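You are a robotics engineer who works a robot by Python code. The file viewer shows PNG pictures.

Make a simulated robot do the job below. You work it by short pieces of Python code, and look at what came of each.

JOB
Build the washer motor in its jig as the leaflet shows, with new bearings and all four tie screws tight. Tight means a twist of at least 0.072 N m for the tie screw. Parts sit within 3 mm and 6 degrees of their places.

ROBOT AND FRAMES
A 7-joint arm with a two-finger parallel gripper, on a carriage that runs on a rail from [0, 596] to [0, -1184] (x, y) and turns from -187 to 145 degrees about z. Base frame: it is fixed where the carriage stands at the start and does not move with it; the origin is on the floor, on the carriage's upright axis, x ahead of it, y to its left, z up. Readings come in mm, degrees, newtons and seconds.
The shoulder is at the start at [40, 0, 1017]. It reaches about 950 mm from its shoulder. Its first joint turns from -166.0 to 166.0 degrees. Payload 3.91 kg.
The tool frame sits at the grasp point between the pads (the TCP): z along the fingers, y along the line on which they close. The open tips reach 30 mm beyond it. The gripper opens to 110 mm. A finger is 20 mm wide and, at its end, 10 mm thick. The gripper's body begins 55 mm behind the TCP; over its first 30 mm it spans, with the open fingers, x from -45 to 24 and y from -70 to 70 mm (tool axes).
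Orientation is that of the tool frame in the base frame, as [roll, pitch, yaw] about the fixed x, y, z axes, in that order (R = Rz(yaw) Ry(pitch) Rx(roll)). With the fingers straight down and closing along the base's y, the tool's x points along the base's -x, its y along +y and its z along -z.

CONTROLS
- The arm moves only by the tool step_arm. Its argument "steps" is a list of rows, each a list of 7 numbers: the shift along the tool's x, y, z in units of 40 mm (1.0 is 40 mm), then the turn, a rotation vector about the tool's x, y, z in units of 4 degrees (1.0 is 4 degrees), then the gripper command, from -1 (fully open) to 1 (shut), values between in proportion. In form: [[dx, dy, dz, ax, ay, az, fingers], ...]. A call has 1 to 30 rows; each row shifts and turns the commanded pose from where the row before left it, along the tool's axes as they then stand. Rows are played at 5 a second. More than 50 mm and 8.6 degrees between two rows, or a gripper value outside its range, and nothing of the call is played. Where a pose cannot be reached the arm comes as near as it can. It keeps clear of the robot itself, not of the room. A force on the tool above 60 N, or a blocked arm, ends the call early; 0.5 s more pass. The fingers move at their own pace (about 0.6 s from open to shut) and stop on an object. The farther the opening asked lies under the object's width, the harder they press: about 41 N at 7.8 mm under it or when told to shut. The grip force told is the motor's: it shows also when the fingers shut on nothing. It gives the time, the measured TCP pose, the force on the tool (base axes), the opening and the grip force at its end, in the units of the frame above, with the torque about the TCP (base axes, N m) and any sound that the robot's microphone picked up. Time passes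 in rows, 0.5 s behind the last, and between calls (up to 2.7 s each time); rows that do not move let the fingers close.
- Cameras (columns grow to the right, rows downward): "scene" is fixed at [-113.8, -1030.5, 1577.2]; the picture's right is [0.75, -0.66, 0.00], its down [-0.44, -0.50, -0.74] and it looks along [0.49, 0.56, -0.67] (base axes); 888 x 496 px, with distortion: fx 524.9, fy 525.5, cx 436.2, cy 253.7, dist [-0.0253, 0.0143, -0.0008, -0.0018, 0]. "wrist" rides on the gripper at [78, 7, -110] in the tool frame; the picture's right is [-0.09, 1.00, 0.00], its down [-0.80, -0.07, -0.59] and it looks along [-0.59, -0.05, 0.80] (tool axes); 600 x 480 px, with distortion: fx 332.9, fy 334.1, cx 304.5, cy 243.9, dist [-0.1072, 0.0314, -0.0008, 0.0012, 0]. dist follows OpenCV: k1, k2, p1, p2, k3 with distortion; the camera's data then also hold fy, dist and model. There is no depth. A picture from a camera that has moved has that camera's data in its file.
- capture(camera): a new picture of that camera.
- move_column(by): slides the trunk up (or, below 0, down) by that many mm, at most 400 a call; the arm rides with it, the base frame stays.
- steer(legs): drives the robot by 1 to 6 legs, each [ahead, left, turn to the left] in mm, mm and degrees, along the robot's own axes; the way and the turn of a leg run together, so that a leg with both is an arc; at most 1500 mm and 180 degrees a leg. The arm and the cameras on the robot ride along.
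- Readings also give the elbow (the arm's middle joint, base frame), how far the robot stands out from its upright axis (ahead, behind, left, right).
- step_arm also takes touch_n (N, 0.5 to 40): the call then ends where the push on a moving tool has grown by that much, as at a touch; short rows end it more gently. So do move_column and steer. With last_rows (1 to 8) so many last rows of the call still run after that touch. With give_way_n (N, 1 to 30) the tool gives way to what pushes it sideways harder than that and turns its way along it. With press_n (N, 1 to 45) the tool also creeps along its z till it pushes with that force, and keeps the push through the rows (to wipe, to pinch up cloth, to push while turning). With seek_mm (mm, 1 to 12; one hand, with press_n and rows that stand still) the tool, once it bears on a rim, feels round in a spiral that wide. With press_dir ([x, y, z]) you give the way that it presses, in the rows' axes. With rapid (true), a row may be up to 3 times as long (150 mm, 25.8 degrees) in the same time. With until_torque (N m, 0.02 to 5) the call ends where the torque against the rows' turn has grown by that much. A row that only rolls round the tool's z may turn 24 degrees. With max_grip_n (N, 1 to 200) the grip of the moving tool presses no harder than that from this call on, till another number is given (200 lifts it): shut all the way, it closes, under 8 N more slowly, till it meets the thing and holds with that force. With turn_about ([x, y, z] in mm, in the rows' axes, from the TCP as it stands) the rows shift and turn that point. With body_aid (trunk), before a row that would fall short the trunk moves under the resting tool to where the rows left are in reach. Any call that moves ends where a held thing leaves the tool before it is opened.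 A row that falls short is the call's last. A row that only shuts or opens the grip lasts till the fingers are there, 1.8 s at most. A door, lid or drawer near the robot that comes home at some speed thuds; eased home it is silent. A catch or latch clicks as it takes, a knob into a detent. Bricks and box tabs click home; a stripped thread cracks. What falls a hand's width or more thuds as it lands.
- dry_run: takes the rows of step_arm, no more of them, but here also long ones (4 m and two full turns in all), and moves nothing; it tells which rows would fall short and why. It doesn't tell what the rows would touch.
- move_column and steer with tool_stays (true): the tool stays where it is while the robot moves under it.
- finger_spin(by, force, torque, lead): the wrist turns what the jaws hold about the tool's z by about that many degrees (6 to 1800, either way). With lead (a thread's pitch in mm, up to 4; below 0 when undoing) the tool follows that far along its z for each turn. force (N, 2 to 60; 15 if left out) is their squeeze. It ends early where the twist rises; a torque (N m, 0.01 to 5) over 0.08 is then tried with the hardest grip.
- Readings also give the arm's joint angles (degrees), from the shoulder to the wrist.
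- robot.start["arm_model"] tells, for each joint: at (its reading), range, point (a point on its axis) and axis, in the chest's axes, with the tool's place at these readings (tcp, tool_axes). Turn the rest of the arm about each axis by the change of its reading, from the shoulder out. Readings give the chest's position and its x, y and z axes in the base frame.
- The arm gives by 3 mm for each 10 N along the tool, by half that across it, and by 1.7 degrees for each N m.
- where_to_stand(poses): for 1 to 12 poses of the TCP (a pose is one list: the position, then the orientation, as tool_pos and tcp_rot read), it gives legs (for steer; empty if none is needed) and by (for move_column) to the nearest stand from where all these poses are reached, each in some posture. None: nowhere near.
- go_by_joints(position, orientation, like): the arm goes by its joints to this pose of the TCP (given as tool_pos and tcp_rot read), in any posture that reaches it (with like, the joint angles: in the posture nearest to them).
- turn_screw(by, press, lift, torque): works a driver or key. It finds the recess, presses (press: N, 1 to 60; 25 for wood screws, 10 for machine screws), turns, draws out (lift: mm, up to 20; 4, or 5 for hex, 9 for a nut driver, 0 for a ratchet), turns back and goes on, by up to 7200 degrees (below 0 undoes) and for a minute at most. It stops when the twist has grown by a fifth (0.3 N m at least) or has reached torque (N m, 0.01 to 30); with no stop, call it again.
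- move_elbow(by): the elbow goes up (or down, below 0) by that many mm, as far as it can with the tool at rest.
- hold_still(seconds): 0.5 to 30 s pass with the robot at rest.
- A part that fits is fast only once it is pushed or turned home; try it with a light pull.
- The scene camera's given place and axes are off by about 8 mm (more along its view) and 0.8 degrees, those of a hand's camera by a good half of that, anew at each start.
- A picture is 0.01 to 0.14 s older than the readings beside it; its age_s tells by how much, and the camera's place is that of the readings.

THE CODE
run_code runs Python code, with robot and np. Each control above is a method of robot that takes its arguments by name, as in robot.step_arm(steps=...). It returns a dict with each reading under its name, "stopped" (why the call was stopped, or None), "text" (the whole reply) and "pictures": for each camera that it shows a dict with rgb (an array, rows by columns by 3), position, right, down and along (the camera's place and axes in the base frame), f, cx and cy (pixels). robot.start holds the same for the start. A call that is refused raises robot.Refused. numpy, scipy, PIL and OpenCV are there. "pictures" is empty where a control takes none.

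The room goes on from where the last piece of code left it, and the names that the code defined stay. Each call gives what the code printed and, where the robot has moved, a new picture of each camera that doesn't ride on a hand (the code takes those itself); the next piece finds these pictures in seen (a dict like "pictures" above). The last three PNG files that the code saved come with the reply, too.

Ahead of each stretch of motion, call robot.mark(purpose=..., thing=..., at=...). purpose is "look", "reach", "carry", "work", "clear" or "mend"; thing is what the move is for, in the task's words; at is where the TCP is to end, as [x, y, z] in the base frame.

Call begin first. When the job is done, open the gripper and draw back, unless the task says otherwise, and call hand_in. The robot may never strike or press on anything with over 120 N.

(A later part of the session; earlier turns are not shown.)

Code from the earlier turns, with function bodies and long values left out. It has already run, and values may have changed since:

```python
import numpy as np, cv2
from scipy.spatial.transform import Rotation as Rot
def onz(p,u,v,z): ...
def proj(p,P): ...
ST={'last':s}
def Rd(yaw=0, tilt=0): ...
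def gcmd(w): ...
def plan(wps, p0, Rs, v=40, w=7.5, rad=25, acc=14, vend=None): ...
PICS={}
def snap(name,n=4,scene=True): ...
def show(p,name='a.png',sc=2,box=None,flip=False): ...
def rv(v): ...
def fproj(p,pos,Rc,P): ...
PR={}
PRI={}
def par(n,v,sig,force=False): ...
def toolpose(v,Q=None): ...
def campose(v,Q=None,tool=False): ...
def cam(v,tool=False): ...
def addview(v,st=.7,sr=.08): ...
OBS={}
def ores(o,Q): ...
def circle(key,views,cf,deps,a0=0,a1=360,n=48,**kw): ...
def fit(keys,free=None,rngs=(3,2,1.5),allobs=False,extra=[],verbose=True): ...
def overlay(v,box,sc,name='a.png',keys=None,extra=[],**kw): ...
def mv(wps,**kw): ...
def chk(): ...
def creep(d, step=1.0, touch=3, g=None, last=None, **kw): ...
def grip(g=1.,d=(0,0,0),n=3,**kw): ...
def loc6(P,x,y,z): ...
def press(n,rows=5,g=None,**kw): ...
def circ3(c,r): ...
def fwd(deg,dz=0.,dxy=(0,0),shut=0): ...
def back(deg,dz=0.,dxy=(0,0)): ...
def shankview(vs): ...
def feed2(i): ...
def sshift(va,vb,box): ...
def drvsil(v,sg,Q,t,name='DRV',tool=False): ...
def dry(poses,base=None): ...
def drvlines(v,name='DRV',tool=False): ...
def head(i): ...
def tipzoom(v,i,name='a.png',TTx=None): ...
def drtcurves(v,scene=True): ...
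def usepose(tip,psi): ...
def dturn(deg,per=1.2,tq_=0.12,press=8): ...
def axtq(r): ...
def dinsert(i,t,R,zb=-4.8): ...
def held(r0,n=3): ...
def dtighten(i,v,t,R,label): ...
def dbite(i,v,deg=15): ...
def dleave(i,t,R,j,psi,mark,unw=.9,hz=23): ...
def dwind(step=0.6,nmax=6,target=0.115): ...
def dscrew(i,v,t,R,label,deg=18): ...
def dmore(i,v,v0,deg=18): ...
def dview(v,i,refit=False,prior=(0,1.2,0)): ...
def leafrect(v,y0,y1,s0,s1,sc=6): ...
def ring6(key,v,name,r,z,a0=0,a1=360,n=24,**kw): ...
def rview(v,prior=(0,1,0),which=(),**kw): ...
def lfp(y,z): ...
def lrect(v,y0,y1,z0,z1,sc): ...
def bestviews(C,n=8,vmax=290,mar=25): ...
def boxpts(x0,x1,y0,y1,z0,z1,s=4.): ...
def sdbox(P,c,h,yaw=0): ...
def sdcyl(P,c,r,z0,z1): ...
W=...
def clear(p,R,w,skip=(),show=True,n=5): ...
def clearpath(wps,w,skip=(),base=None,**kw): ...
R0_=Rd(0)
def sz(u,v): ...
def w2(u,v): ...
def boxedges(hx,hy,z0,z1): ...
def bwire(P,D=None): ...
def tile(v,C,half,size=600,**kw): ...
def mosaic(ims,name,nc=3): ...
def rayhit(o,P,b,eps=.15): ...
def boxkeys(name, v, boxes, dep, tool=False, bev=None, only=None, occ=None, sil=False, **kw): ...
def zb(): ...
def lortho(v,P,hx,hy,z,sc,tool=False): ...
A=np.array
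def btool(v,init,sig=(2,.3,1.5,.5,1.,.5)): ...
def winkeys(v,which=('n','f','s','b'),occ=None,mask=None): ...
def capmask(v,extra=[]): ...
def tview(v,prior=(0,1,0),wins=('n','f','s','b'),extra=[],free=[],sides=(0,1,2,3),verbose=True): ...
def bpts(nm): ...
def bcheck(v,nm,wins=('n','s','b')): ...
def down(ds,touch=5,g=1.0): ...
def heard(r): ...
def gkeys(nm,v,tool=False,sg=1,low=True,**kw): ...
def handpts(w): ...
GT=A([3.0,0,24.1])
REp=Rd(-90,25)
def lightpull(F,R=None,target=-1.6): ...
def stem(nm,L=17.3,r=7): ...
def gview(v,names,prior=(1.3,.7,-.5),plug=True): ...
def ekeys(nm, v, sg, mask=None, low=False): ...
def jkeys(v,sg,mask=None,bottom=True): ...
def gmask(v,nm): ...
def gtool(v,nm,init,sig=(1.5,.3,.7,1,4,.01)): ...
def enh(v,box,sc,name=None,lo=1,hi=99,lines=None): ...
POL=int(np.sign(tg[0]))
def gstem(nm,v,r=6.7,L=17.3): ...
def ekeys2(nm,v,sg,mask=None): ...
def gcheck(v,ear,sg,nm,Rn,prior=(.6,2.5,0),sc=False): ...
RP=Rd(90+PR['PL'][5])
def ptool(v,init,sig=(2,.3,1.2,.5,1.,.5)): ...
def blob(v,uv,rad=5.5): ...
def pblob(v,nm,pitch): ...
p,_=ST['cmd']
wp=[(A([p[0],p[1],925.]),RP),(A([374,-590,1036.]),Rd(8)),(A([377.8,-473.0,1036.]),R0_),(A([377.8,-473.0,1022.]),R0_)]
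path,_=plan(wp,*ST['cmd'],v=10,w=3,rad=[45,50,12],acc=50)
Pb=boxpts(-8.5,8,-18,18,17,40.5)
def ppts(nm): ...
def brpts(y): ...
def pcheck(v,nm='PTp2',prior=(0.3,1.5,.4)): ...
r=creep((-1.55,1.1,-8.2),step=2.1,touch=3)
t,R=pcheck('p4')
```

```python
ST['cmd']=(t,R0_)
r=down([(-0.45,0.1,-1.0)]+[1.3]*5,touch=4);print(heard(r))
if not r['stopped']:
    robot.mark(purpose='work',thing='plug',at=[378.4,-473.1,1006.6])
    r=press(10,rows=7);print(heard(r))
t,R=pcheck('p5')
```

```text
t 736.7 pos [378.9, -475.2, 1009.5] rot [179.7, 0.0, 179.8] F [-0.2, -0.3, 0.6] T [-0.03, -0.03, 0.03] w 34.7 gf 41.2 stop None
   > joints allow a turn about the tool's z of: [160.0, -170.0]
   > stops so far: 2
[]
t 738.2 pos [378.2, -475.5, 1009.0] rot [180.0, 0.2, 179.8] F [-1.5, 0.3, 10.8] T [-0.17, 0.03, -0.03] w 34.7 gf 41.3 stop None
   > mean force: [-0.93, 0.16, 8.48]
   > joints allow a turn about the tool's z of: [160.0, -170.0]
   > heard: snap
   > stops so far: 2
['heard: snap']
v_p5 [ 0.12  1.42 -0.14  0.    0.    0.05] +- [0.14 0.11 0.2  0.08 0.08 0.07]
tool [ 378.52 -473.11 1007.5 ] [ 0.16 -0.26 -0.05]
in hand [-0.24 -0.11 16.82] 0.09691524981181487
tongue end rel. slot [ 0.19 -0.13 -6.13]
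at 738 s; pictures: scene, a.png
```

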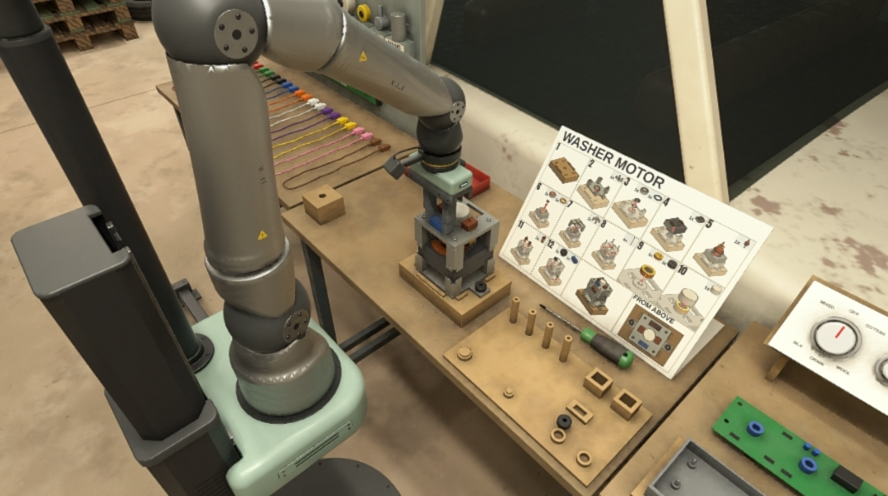

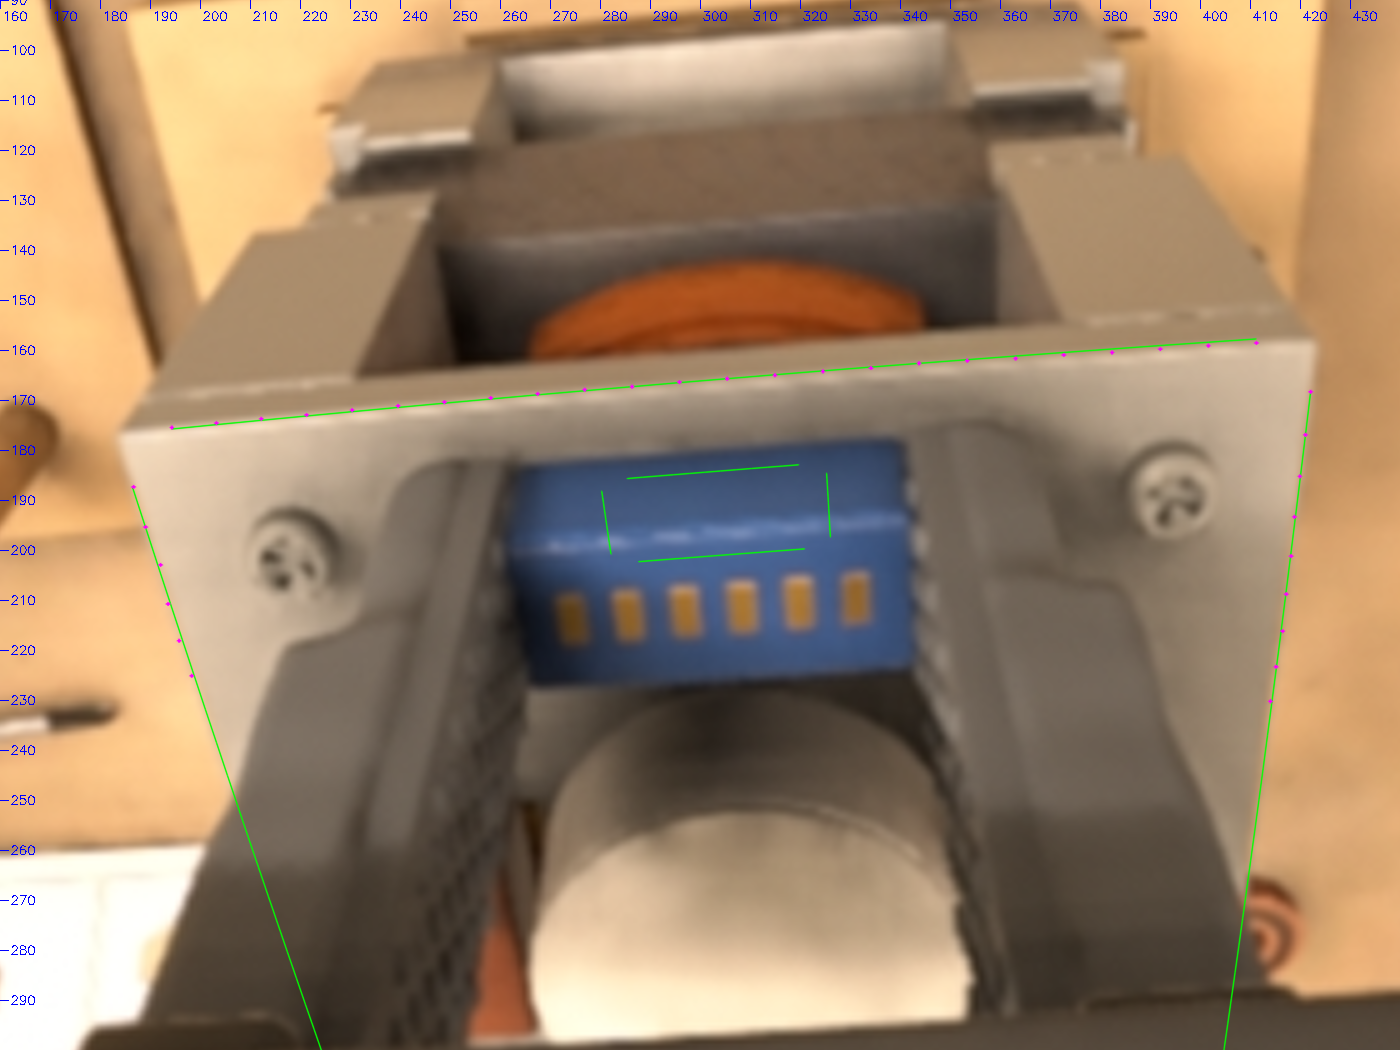

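```python
ST['cmd']=(t,R0_)
r=lightpull(10.5,R=R0_)
t,R=pcheck('p6')
```

```text
up 2.83 [1.15, -1.07, 2.94] 35.5 []
  up 1.54 [-0.15, -0.17, -0.28] 35.5 []
  up 0.5 [0.05, 0.02, -2.95] 35.5 []
v_p6 [-0.37  2.19  0.62  0.01  0.    0.05] +- [0.13 0.11 0.19 0.08 0.08 0.07]
tool [ 378.65 -473.16 1007.46] [ 0.32  0.09 -0.07]
in hand [-0.36 -0.09 16.97] 0.20292368369092628
tongue end rel. slot [ 0.2  -0.05 -6.31]
at 741 s; pictures: scene, a.png
```

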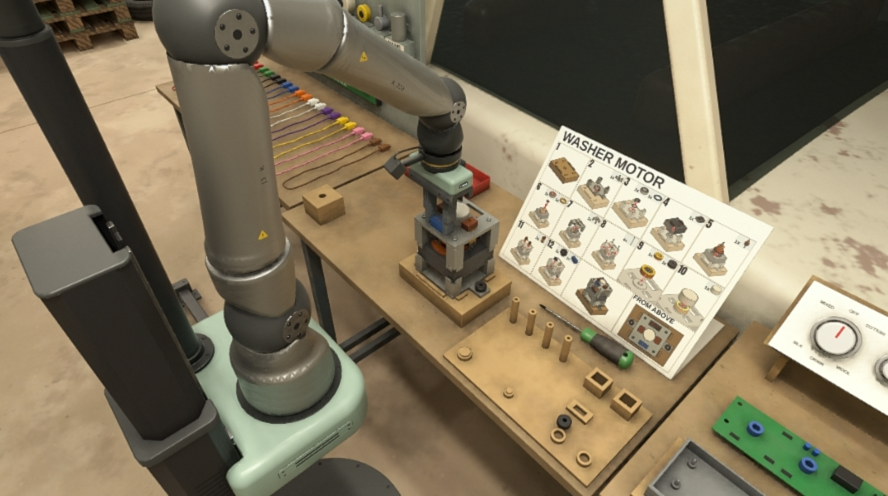

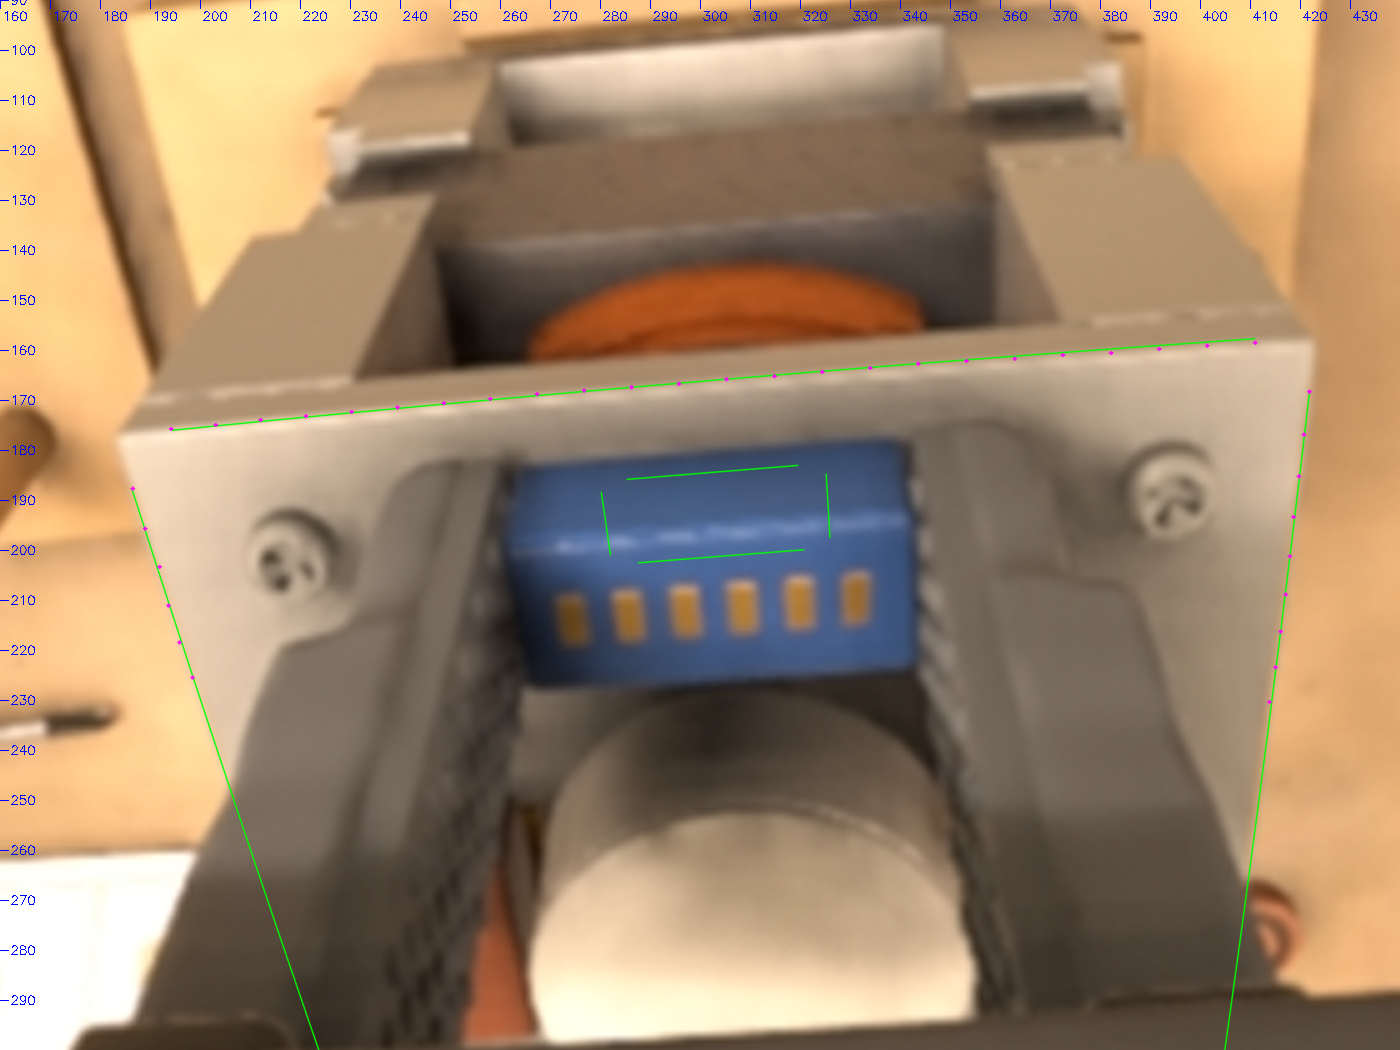

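```python
W['pl']=lambda P:sdbox(P,(378.9,-473.1,982.3),(8,17.9,8.5))
RG1=Rd(0,25);pG1=PR['G1'][:3]-RG1@GT
pEp=A([420.4,-398.6,858.2])-REp@GT
def elb(wps,base,rad):
    path,_=plan(wps,*base,v=25,w=5,rad=rad,acc=50);o=[]
    for q,Rq in path:
        w=q+Rq@A([0,0,-205.])-A([40,-499,1021.]);d=np.linalg.norm(w);h=np.hypot(w[0],w[1])
        a=np.arctan2(w[2],h)+np.arccos((382**2+d*d-361**2)/(2*382*d));o.append((382*np.cos(a),d))
    o=A(o);print('  least elbow reach',o[:,0].min().round(),'least wrist distance',o[:,1].min().round())
robot.mark(purpose='clear',thing='plug',at=[378.6,-473.1,1040])
r=grip(gcmd(45),n=3);h=heard(r);print(h)
if not h:
    t,R=toolpose('p6');ST['cmd']=(t+[0,0,.6],R0_)
    wp=[(A([378.6,-473.1,1040.]),R0_),(A([375,-640,1030.]),Rd(0,5)),(pG1+[1,.3,95],RG1),(pG1+[1,.3,19],RG1)]
    clearpath(wp,45,rad=[12,70,40]);elb(wp,ST['cmd'],[12,70,40])
    wc=[(pG1+[0,0,80],RG1),(A([400,-620,1050.]),Rd(-35,14)),(A([418,-400,1056.]),Rd(-82,22)),(pEp+[0,14,110],REp),(pEp+[0,3.5,16],REp)]
    clearpath(wc,22,rad=[40,70,50,40],base=(pG1,RG1),skip=('g1',));elb(wc,(pG1,RG1),[40,70,50,40])
    dry(wp+[(pG1,RG1)]+wc+[(pEp,REp)])
```

```text
t 741.9 pos [378.6, -475.1, 1008.6] rot [179.8, -0.1, 179.8] F [-1.1, 0.4, 0.2] T [0.01, 0.0, 0.02] w 44.8 gf 0.2 stop None
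   > mean force: [-0.15, -0.19, -0.7]
   > joints allow a turn about the tool's z of: [160.0, -170.0]
   > stops so far: 2
[]
   pl (4.6, 'tip', [379.0, -473.0, 1019.0])
   heads (11.2, 'tip', [379.0, -473.0, 1019.0])
   motor (14.5, 'tip', [379.0, -473.0, 1019.0])
   g1 (15.3, 'tip', [326.0, -825.0, 867.0])
   top (16.3, 'tip', [379.0, -473.0, 1019.0])
   bB (18.9, 'tip', [379.0, -473.0, 1019.0])
  least elbow reach 10.0 least wrist distance 384.0
   motor (7.7, 'tip', [420.0, -388.0, 897.0])
   rings (13.1, 'tip', [325.0, -826.0, 859.0])
   ears (17.6, 'tip', [420.0, -388.0, 897.0])
   board (19.6, 'tip', [325.0, -826.0, 859.0])
   bA (23.6, 'tip', [420.0, -386.0, 1014.0])
   frame (24.5, 'tip', [325.0, -826.0, 859.0])
  least elbow reach 1.0 least wrist distance 366.0
every row is in reach
at 742 s; pictures: scene
```

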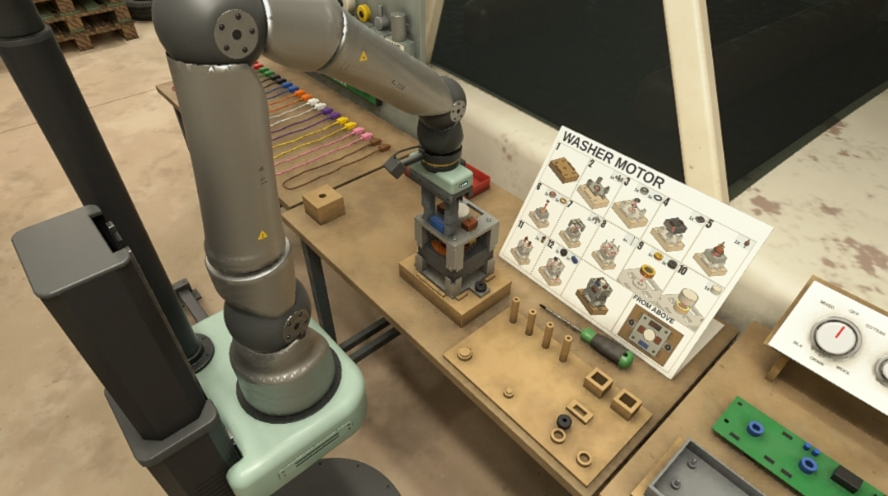

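```python
robot.mark(purpose='reach',thing='grommet',at=[float(x) for x in pG1])
r=mv(wp,rad=[12,70,40],v=42,w_open=35,gat=1.6,max_grip_n=200);print(heard(r))
snap('h1');chk()
def gview2(v,prior=(1,.7,-.5)):
    addview(v);PR['v_'+v][:3]=prior
    for rg in[(6,3),(2,1.5)]:
        kg=gkeys('G1',v)+circle('RNG1',[v],lambda Q:Q['RNG1'],['RNG1'],pol=-1)+circle('RNG2',[v],lambda Q:Q['RNG2'],['RNG2'],pol=-1)
        fit(kg,free=['v_'+v],rngs=rg,verbose=rg[0]==2)
    return toolpose(v)
t,R=gview2('h1');print(t,pG1-t,np.degrees(Rot.from_matrix(R@RG1.T).as_rotvec()))
overlay('h1',(130,70,370,250),6,'a.png',gamma=.6);
```

```text
t 745.3 pos [324.2, -826.7, 867.0] rot [179.9, 25.0, 179.9] F [-0.2, 0.7, 0.7] T [0.02, -0.02, 0.0] w 34.7 gf 0.0 stop None
   > joints allow a turn about the tool's z of: [300.0, -50.0]
   > stops so far: 2
[]
  cmd [ 326.21 -825.38  867.39] pic-cmd [-3.08 -1.55  0.31] rot [ 0.18 -0.03 -0.02] read-cmd [-2.01 -1.32 -0.39]
v_h1 [ 1.03  0.79 -0.65  0.02 -0.01  0.01] +- [0.23 0.1  0.22 0.07 0.08 0.07]
[ 324.16 -826.14  867.05] [  1.05   0.46 -18.65] [ 0.21 -0.04 -0.01]
at 745 s; pictures: scene, a.png
```

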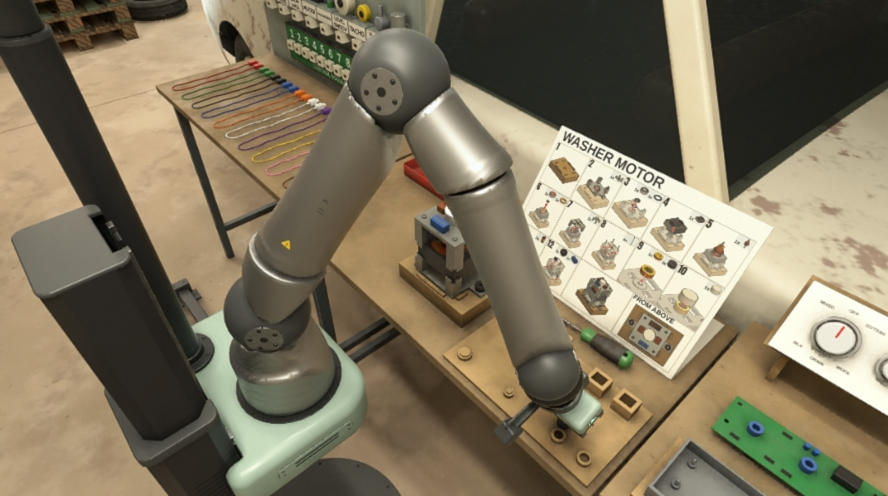

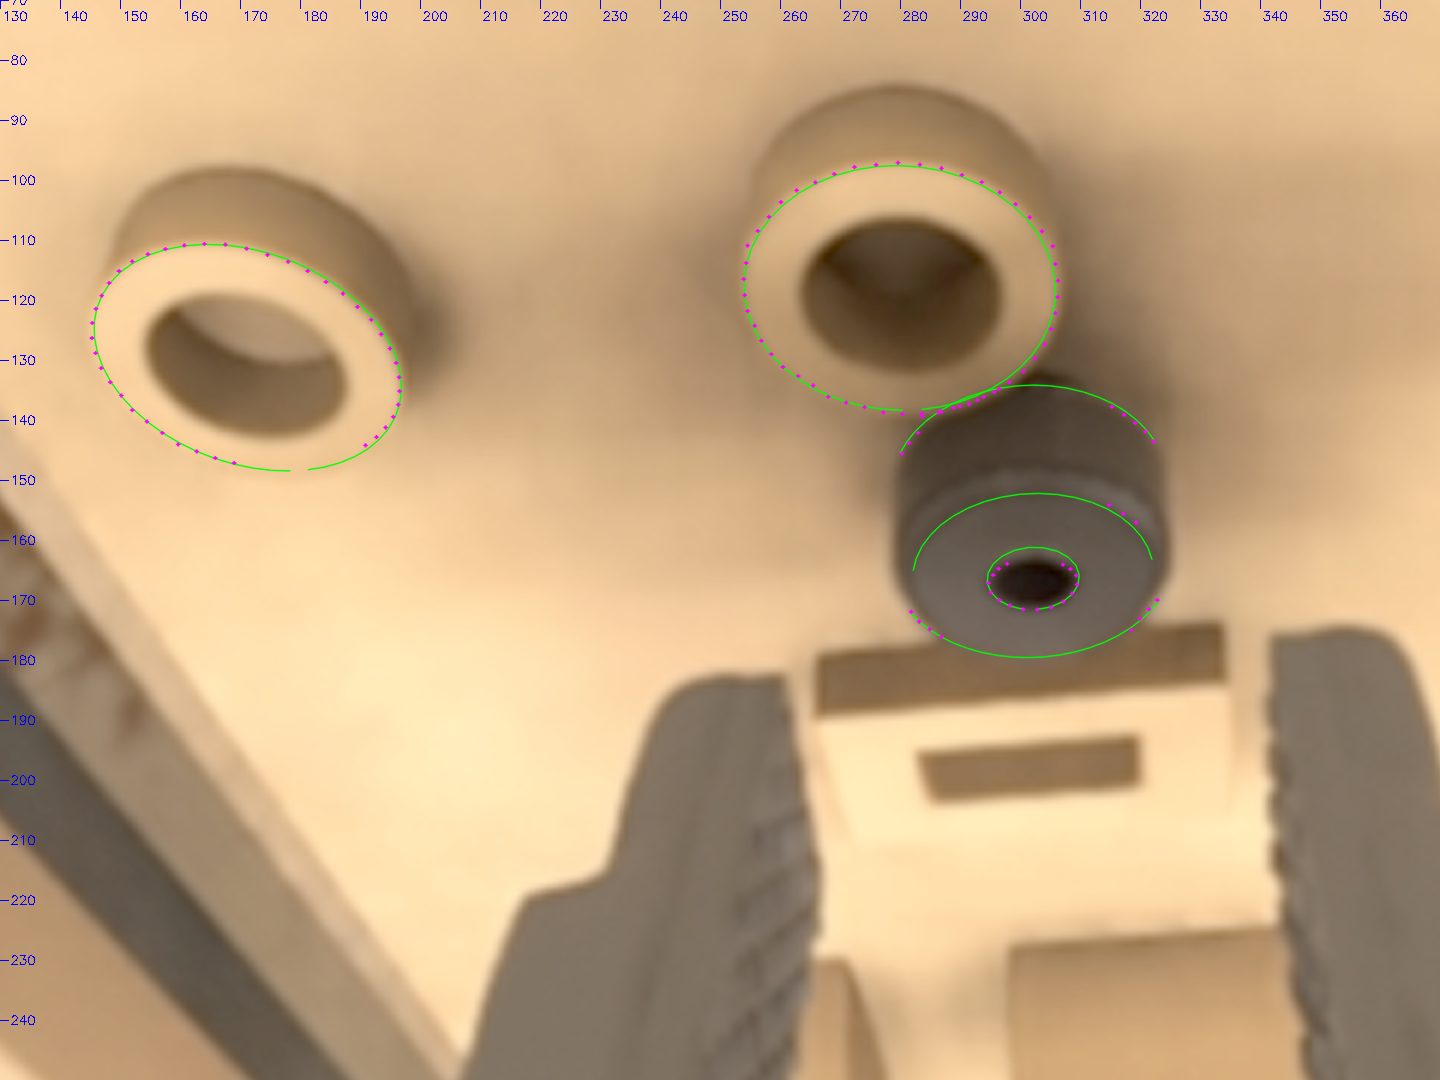

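```python
ST['cmd']=(t,RG1)
r=mv([(pG1+[0.3,0,0.1],RG1)],v=10,w_open=31)
snap('h2',scene=False);t,R=gview2('h2');gt=R.T@(PR['G1'][:3]-t);lc=(30-gt[2])*.906+(10-gt[0])*.423;print('top in tool',gt,'low corner below top',lc)
ks=gtool('h2','GTh2',[*gt,0,25,0]);g2=PR['GTh2'];print('low corner by own fit',(30-g2[2])*.906+(10-g2[0])*.423)
overlay('h2',(230,90,370,230),7,'a.png',gamma=.5,keys=ks)
if 7.3<lc<9.0 and abs(gt[1])<1.5 and abs(gt[0]-3)<1.6:
    r=grip(1.0,n=3);snap('h3',scene=False);ks=gtool('h3','GTh3',[g2[0],0,g2[2],0,25,0]);overlay('h3',(255,140,355,240),9,'b.png',gamma=.5,keys=ks)
```

```text
t 746.1 pos [325.3, -826.4, 847.9] rot [179.8, 25.0, 179.9] F [0.3, -0.4, -0.3] T [-0.03, 0.01, -0.01] w 30.9 gf 0.1 stop None
   > joints allow a turn about the tool's z of: [300.0, -50.0]
   > stops so far: 2
v_h2 [-0.37 -0.77 -1.1  -0.02  0.01  0.02] +- [0.22 0.08 0.18 0.07 0.08 0.07]
top in tool [ 2.98 -0.88 23.35] low corner below top 8.994940373662086
GTh2 [ 2.83 -0.88 23.49  0.13 25.21 -0.  ] +- [0.28 0.09 0.55 0.65 0.63 0.01]
low corner by own fit 8.933504065547487
t 747.1 pos [325.6, -826.8, 848.2] rot [179.8, 25.0, 179.9] F [0.1, 0.4, 0.0] T [0.01, -0.03, -0.02] w 21.7 gf 41.2 stop None
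   > mean force: [-0.06, -0.09, 0.17]
   > joints allow a turn about the tool's z of: [300.0, -50.0]
   > stops so far: 2
GTh3 [ 2.78 -0.09 23.59  0.19 25.24 -0.  ] +- [0.28 0.08 0.55 0.62 0.73 0.01]
at 747 s; pictures: scene, a.png, b.png
```

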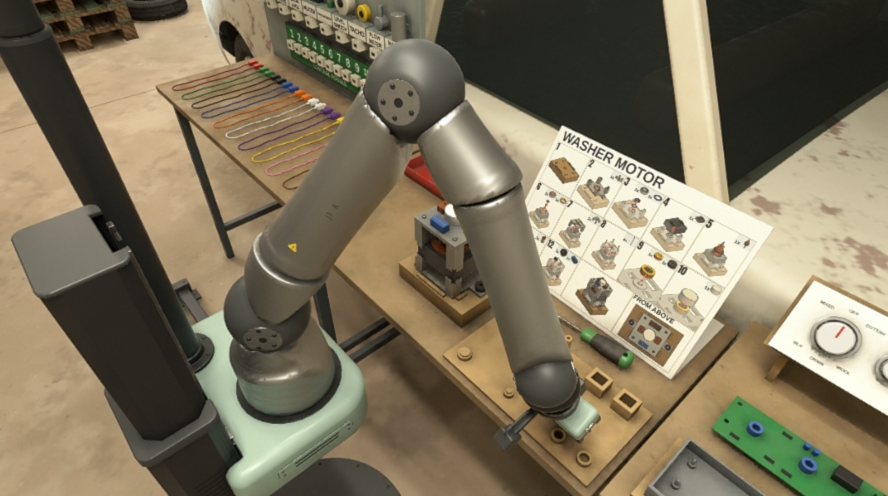

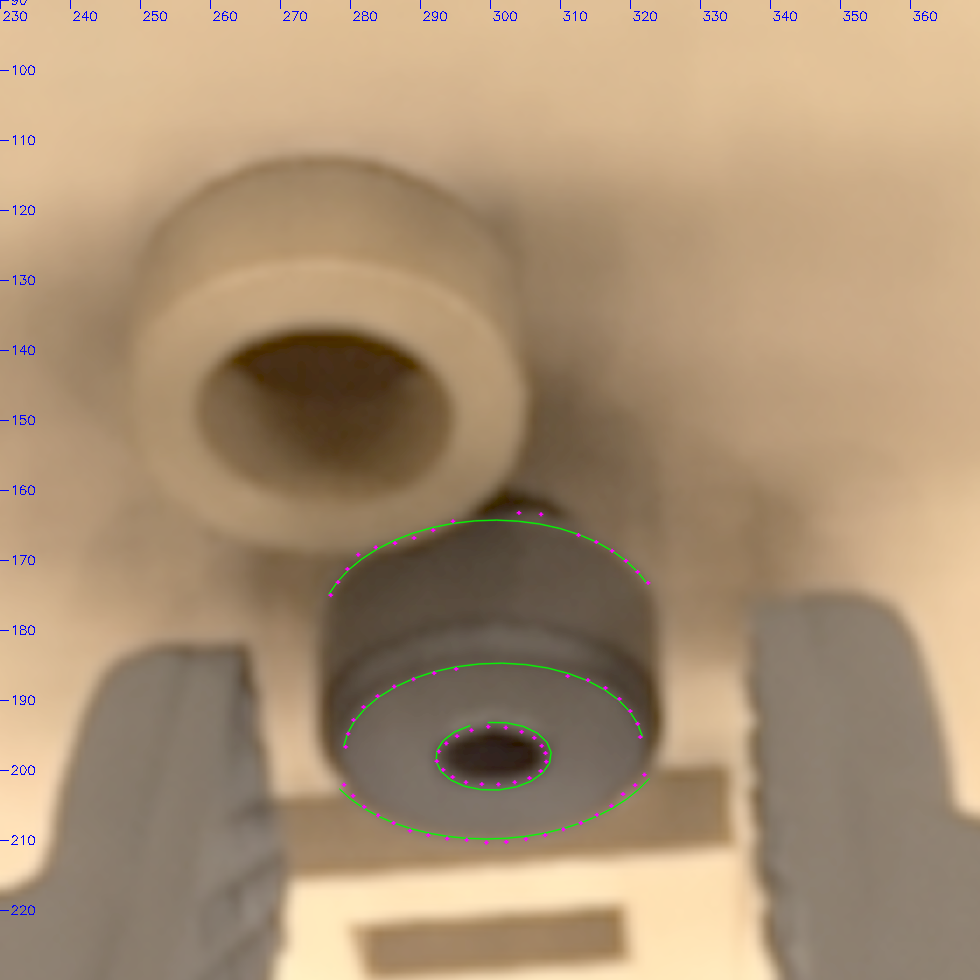

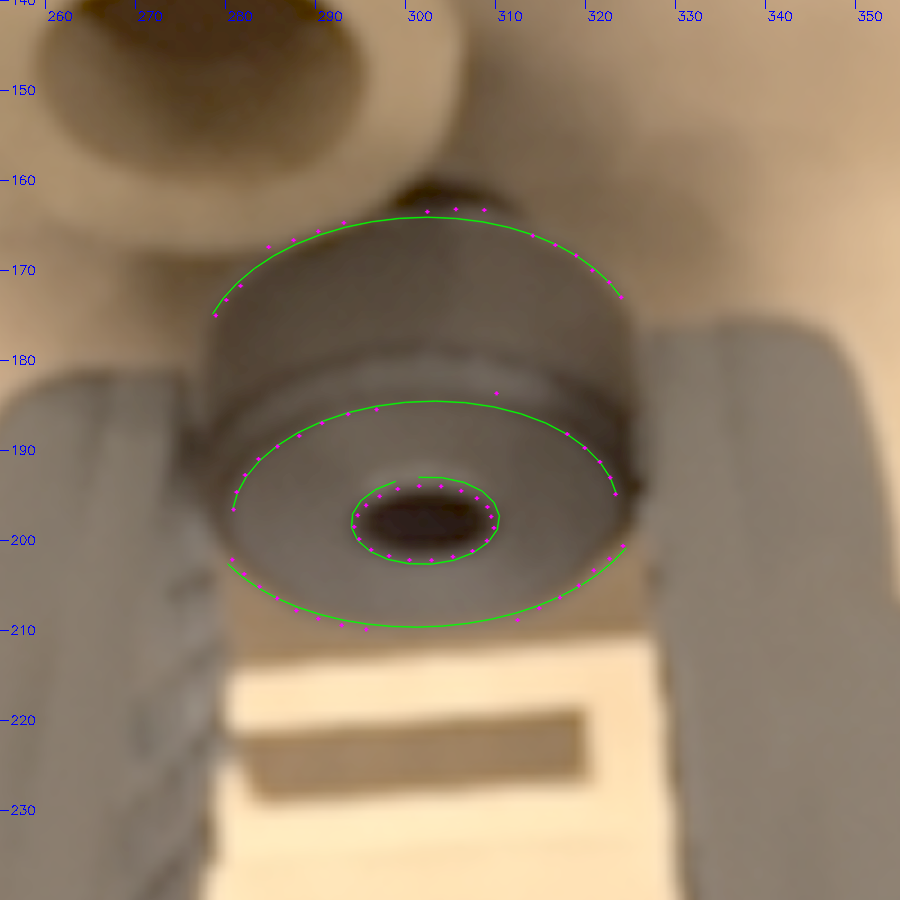

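```python
W.pop('g1')
t,_=toolpose('h2');ST['cmd']=(t,RG1)
wc[0]=(t+[0,0,80],RG1)
path,_=plan(wc,*ST['cmd'],v=10,w=3,rad=[40,70,50,40],acc=50)
P=PR['GTh3'];Pb=np.vstack([P[:3]+(rv(P[3:6])@circ3([0,0,z],r_).T).T for z,r_ in((0,11.4),(10,11.4),(17.5,7))])
print(sorted((min(round(float(W[k](q+Pb@Rq.T).min()),1) for q,Rq in path),k) for k in('motor','top','heads','posts','bB','bA','pl')))
robot.mark(purpose='carry',thing='grommet',at=[float(x) for x in pEp])
r=mv(wc,rad=[40,70,50,40],v=36);print(heard(r))
snap('h4');chk()
show(PICS['h4'],'a.png',2)
```

```text
[(10.7, 'motor'), (16.1, 'bB'), (17.7, 'bA'), (18.1, 'top'), (28.7, 'pl'), (39.6, 'heads'), (87.4, 'posts')]
t 752.2 pos [422.8, -388.8, 899.4] rot [179.7, 24.9, 89.6] F [0.9, 0.1, 0.5] T [0.02, 0.03, 0.02] w 21.7 gf 41.3 stop None
   > joints allow a turn about the tool's z of: [120.0, -340.0]
   > stops so far: 2
[]
  cmd [ 420.4  -387.63  897.31] pic-cmd [ 2.25 -1.02  1.94] rot [ 0.13 -0.31  0.1 ] read-cmd [ 2.4  -1.17  2.09]
at 752 s; pictures: scene, a.png
```

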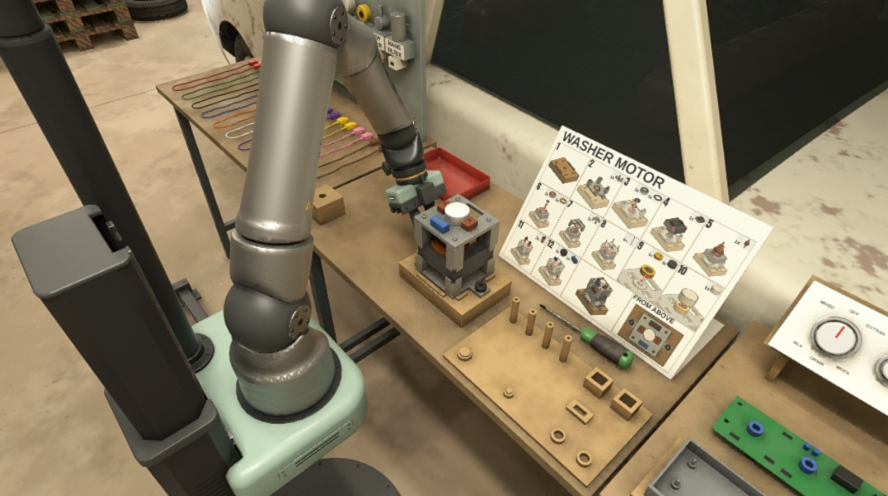

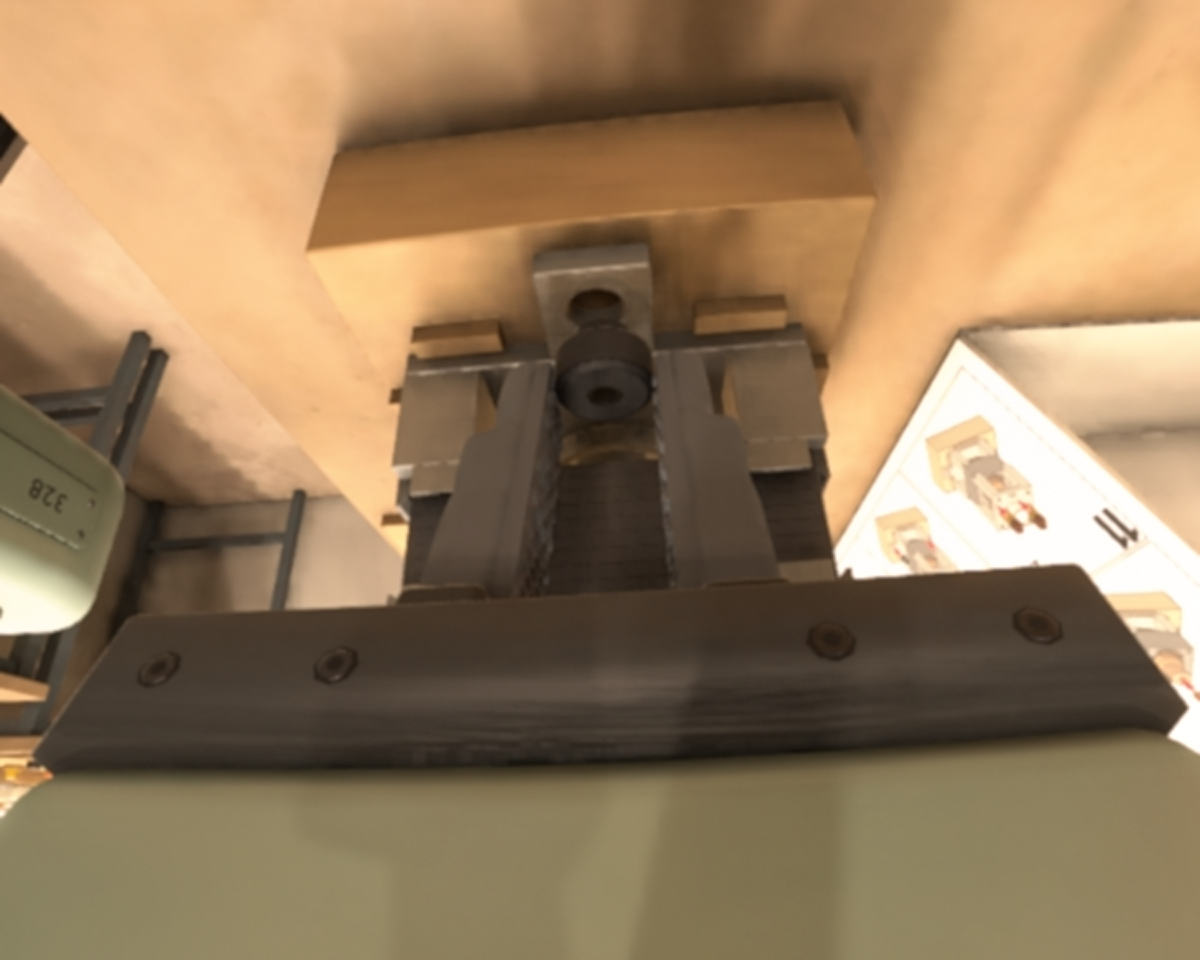

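```python
par('EP',[420.1,-398.5,848.43,0,0,-.12],A([1,1,.3,.02,.02,.3]),force=True)
def gfit(v,ear,sg,nm,Rn,prior=(.3,1.5,0),init=None):
    addview(v);PR['v_'+v][:]=0;PR['v_'+v][:3]=prior if init is None else init;PRI['v_'+v]=(A([*prior,0,0,0],float),A([.9,.9,.9,.08,.08,.08]))
    for rg in[(4,2.5),(2,1.5)]:
        ks=ekeys2(ear,v,sg,mask=gmask(v,nm));fit(ks,free=['v_'+v],rngs=rg,verbose=rg[0]==2)
    print({k[0]:(len(OBS[k]['uv']),round(float(np.mean(ores(OBS[k],PR))),2)) for k in ks if k in OBS})
    gtool(v,'GT'+v,PR[nm].copy(),sig=(.8,.3,.4,1,4,.01))
    t,R=toolpose(v);print('tool',t,np.degrees(Rot.from_matrix(R@Rn.T).as_rotvec()))
    for n in(nm,'GT'+v): print(n,'stem end rel. hole',t+R@loc6(PR[n],0,0,17.3)-PR[ear][:3],'top',t+R@PR[n][:3]-PR[ear][:3])
    overlay(v,(250,112,350,222),9,'c.png',gamma=.45,extra=[circ3(PR[ear][:3],7.8),gstem(nm,v,6)]);return t,R
a=fproj(PICS['h4'],*cam('h4')['position':'x'] if 0 else campose('h4') if 'v_h4' in PR else (addview('h4') or campose('h4')),A([loc6(PR['EP'],13.3,13.6,0),loc6(PR['EP'],-13.3,13.6,0)]));print(a,POL)
t,R=gfit('h4','EP',1,'GTh3',REp)
overlay('h4',(140,40,450,230),5,'b.png',gamma=.6);
```

```text
[[321.21 132.13]
 [264.24 137.29]] -1
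v_h4 [-0.95 -0.26 -0.12 -0.02 -0.08  0.06] +- [0.11 0.16 0.14 0.08 0.07 0.08]
{'EPs0': (13, 0.38), 'EPs1': (10, 0.83), 'EPe': (14, -0.19), 'EPh': (12, 0.47), 'jS0': (14, -0.08), 'jS1': (3, -1.39), 'jV0': (14, 1.43), 'jV1': (8, 0.13)}
GTh4 [ 2.95 -0.2  23.63 -0.83 24.49  0.  ] +- [0.19 0.08 0.35 0.61 0.59 0.01]
tool [ 421.7  -388.92  899.13] [ 0.12 -0.39  0.15]
GTh3 stem end rel. hole [ 1.75  2.29 10.83] top [ 1.69  2.18 28.13]
GTh4 stem end rel. hole [ 1.93  2.2  10.73] top [ 1.58  2.31 28.02]
at 752 s; pictures: c.png, b.png
```

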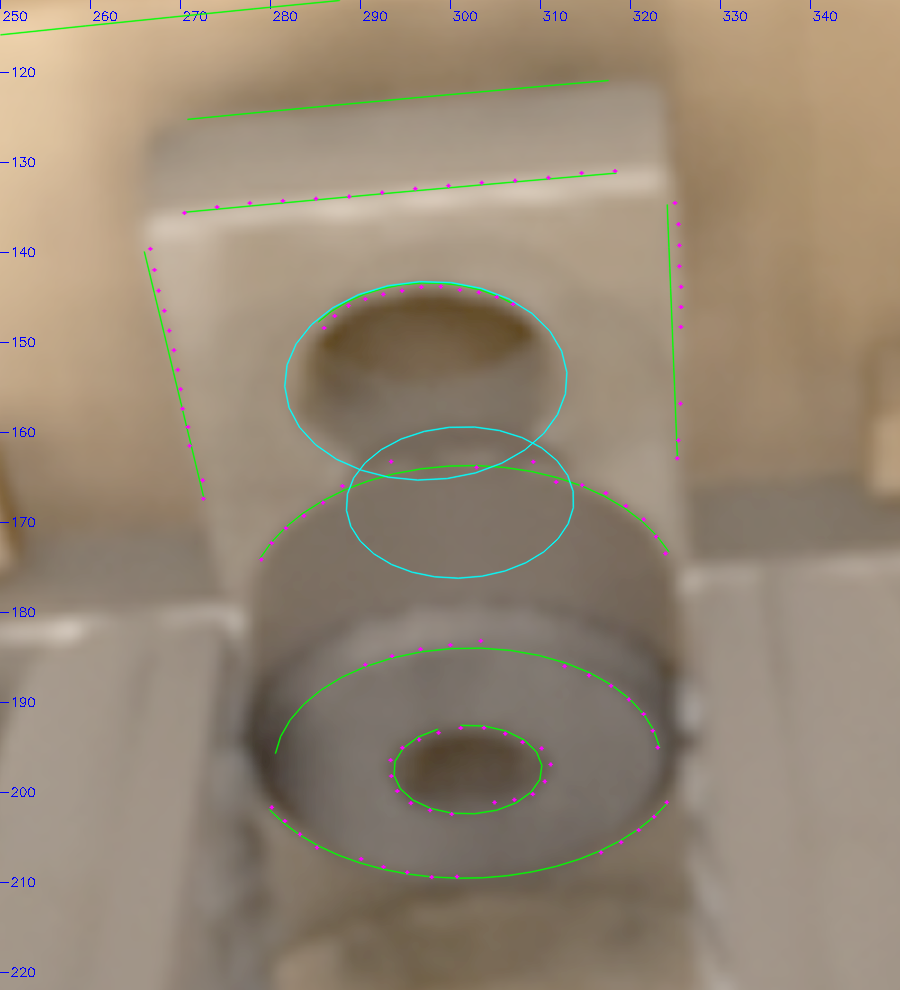

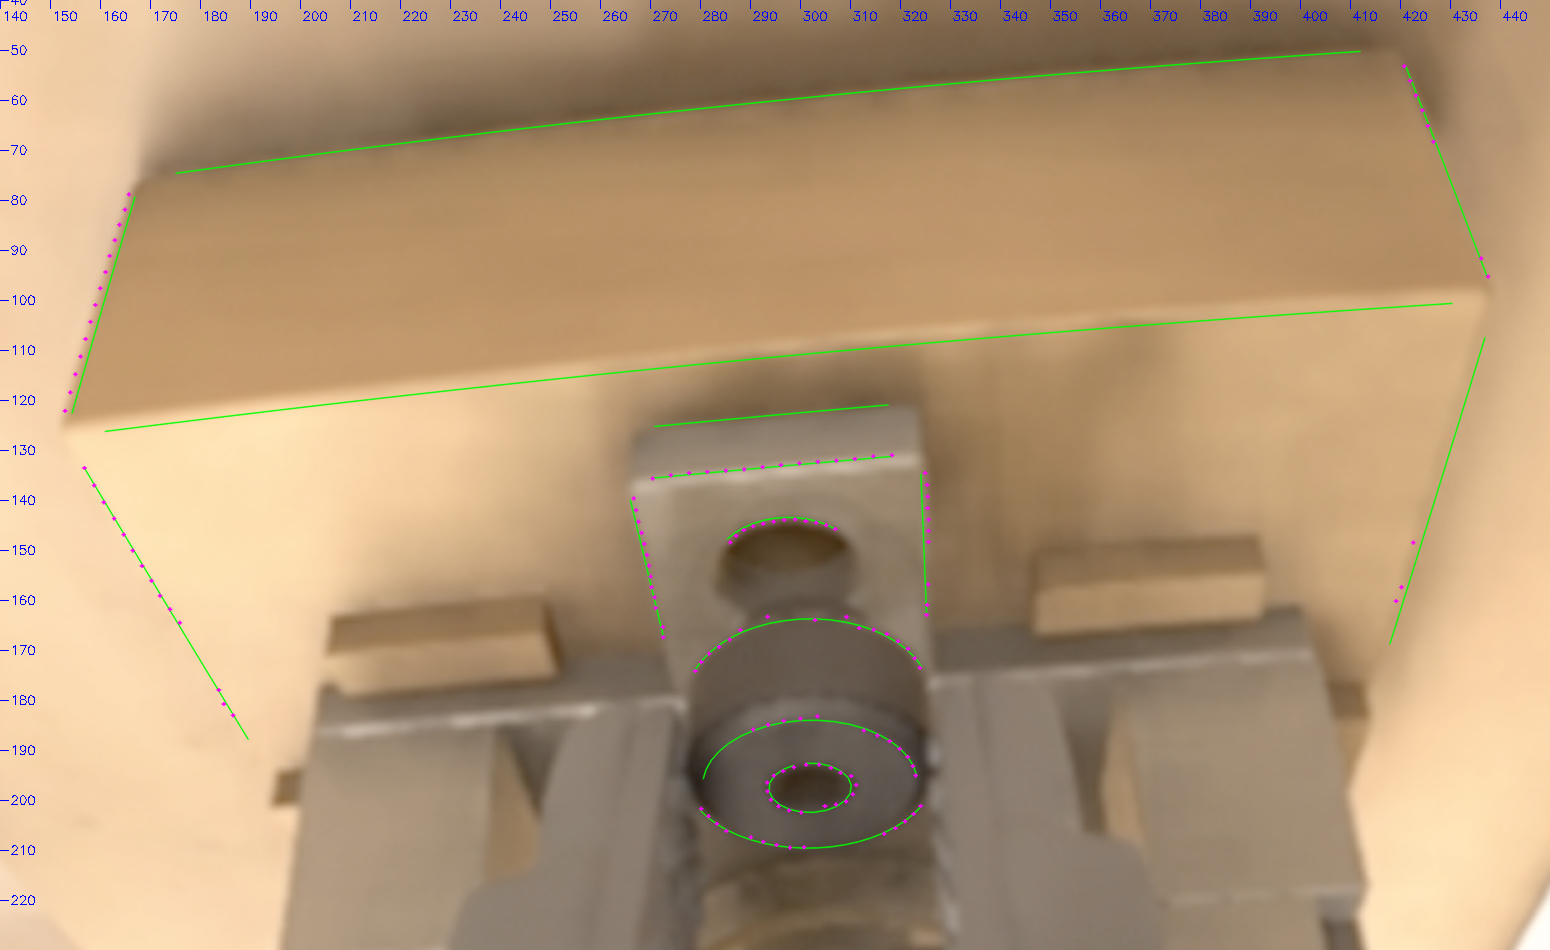

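```python
ST['cmd']=(t,REp)
r=creep((-1.55,-2.2,-8.8),step=2,touch=3)
snap('h5',scene=False);t,R=gfit('h5','EP',1,'GTh3',REp,prior=(-.3,.5,0))
```

```text
t 753.5 pos [420.3, -392.7, 891.3] rot [179.7, 24.9, 89.6] F [-0.2, -0.4, 0.2] T [0.03, 0.02, 0.01] w 21.7 gf 40.8 stop None
   > joints allow a turn about the tool's z of: [120.0, -340.0]
   > stops so far: 2
v_h5 [-0.97  0.69 -0.61 -0.02 -0.02  0.08] +- [0.1  0.13 0.11 0.08 0.07 0.07]
{'EPs0': (10, 0.06), 'EPs1': (12, 1.11), 'EPe': (14, 0.03), 'EPh': (12, 1.03), 'jS0': (17, 0.23), 'jS1': (13, 0.09), 'jV0': (14, 0.68), 'jV1': (9, 0.16)}
GTh5 [ 2.89 -0.24 23.59 -0.61 23.7   0.  ] +- [0.19 0.09 0.36 0.67 0.61 0.01]
tool [ 420.27 -390.8   890.96] [ 0.   -0.44  0.15]
GTh3 stem end rel. hole [0.36 0.33 2.68] top [ 0.28  0.25 19.98]
GTh5 stem end rel. hole [ 0.44 -0.05  2.64] top [ 0.12  0.34 19.93]
at 754 s; pictures: scene, c.png
```

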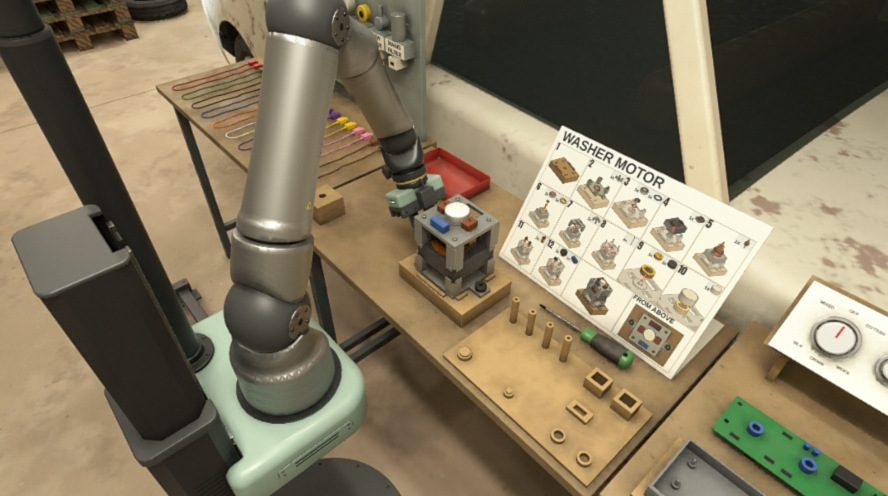

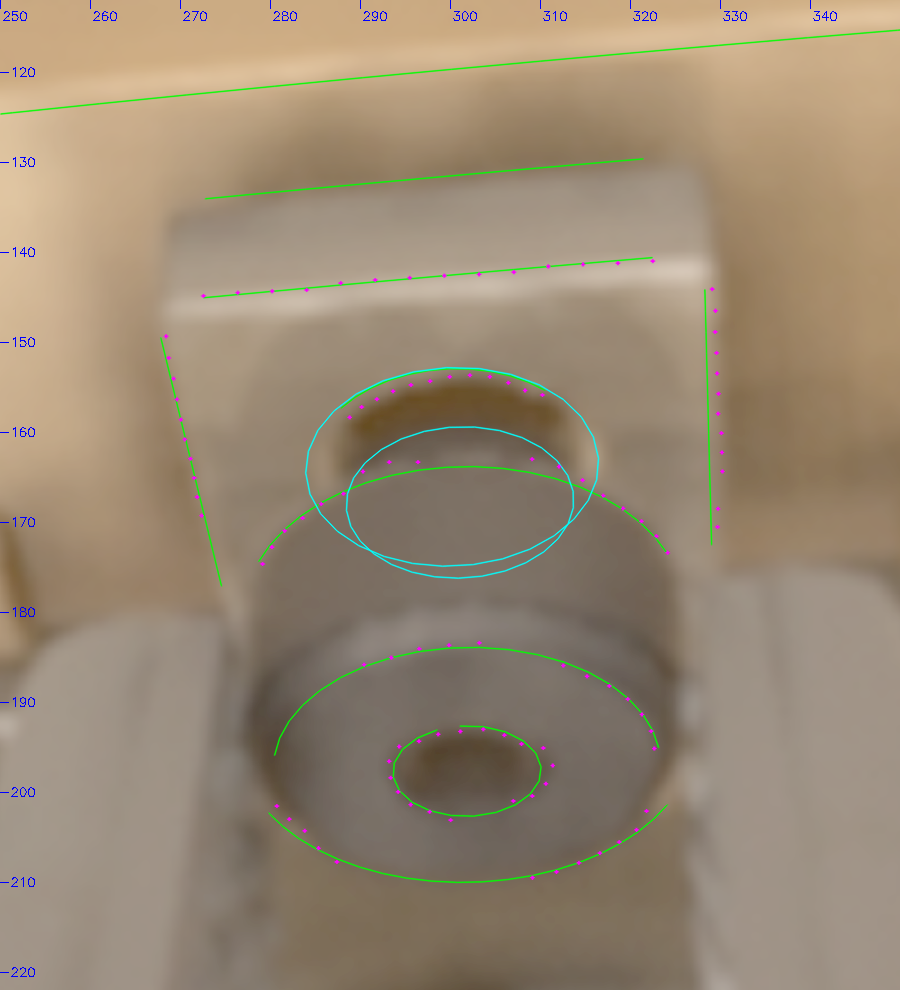

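```python
ST['cmd']=(t,REp)
r=down([(-0.1,-0.3,-1.2)]+[1.4]*5,touch=4);print(heard(r))
if not r['stopped']:
    robot.mark(purpose='work',thing='grommet',at=[float(x) for x in pEp])
    r=press(9,rows=7,press_dir=[float(x) for x in REp.T@A([0,0,-1.])]);print(heard(r))
snap('h6',scene=False);t,R=gfit('h6','EP',1,'GTh3',REp,prior=(-.6,.5,0))
```

```text
t 755.0 pos [421.4, -392.6, 887.2] rot [179.7, 24.9, 89.6] F [0.4, 0.2, 0.7] T [-0.03, -0.01, 0.01] w 21.7 gf 40.7 stop stopped in row 5: the force on the tool changed by as much as was asked; the commanded pose now lies on the row's line, as far along as the tool got
   > joints allow a turn about the tool's z of: [120.0, -340.0]
   > stops so far: 2
   > stopped in row 5: the force on the tool changed by as much as was asked; the commanded pose now lies on the row's line, as far along as the tool got
[]
v_h6 [-0.6  -0.14  0.71 -0.03 -0.01  0.06] +- [0.1  0.13 0.11 0.08 0.07 0.07]
{'EPs0': (7, 0.1), 'EPs1': (3, 1.39), 'EPe': (14, 0.35), 'jS0': (16, 0.27), 'jS1': (18, 0.0), 'jV0': (14, 0.36), 'jV1': (10, 0.12)}
GTh6 [ 2.92 -0.2  23.61 -0.38 23.49  0.  ] +- [0.19 0.09 0.36 0.73 0.59 0.01]
tool [ 419.98 -392.2   887.07] [ 0.01 -0.32  0.07]
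GTh3 stem end rel. hole [-0.04 -1.07 -1.22] top [-0.08 -1.15 16.08]
GTh6 stem end rel. hole [ 0.01 -1.49 -1.28] top [-0.19 -1.03 16.01]
at 755 s; pictures: scene, c.png
```

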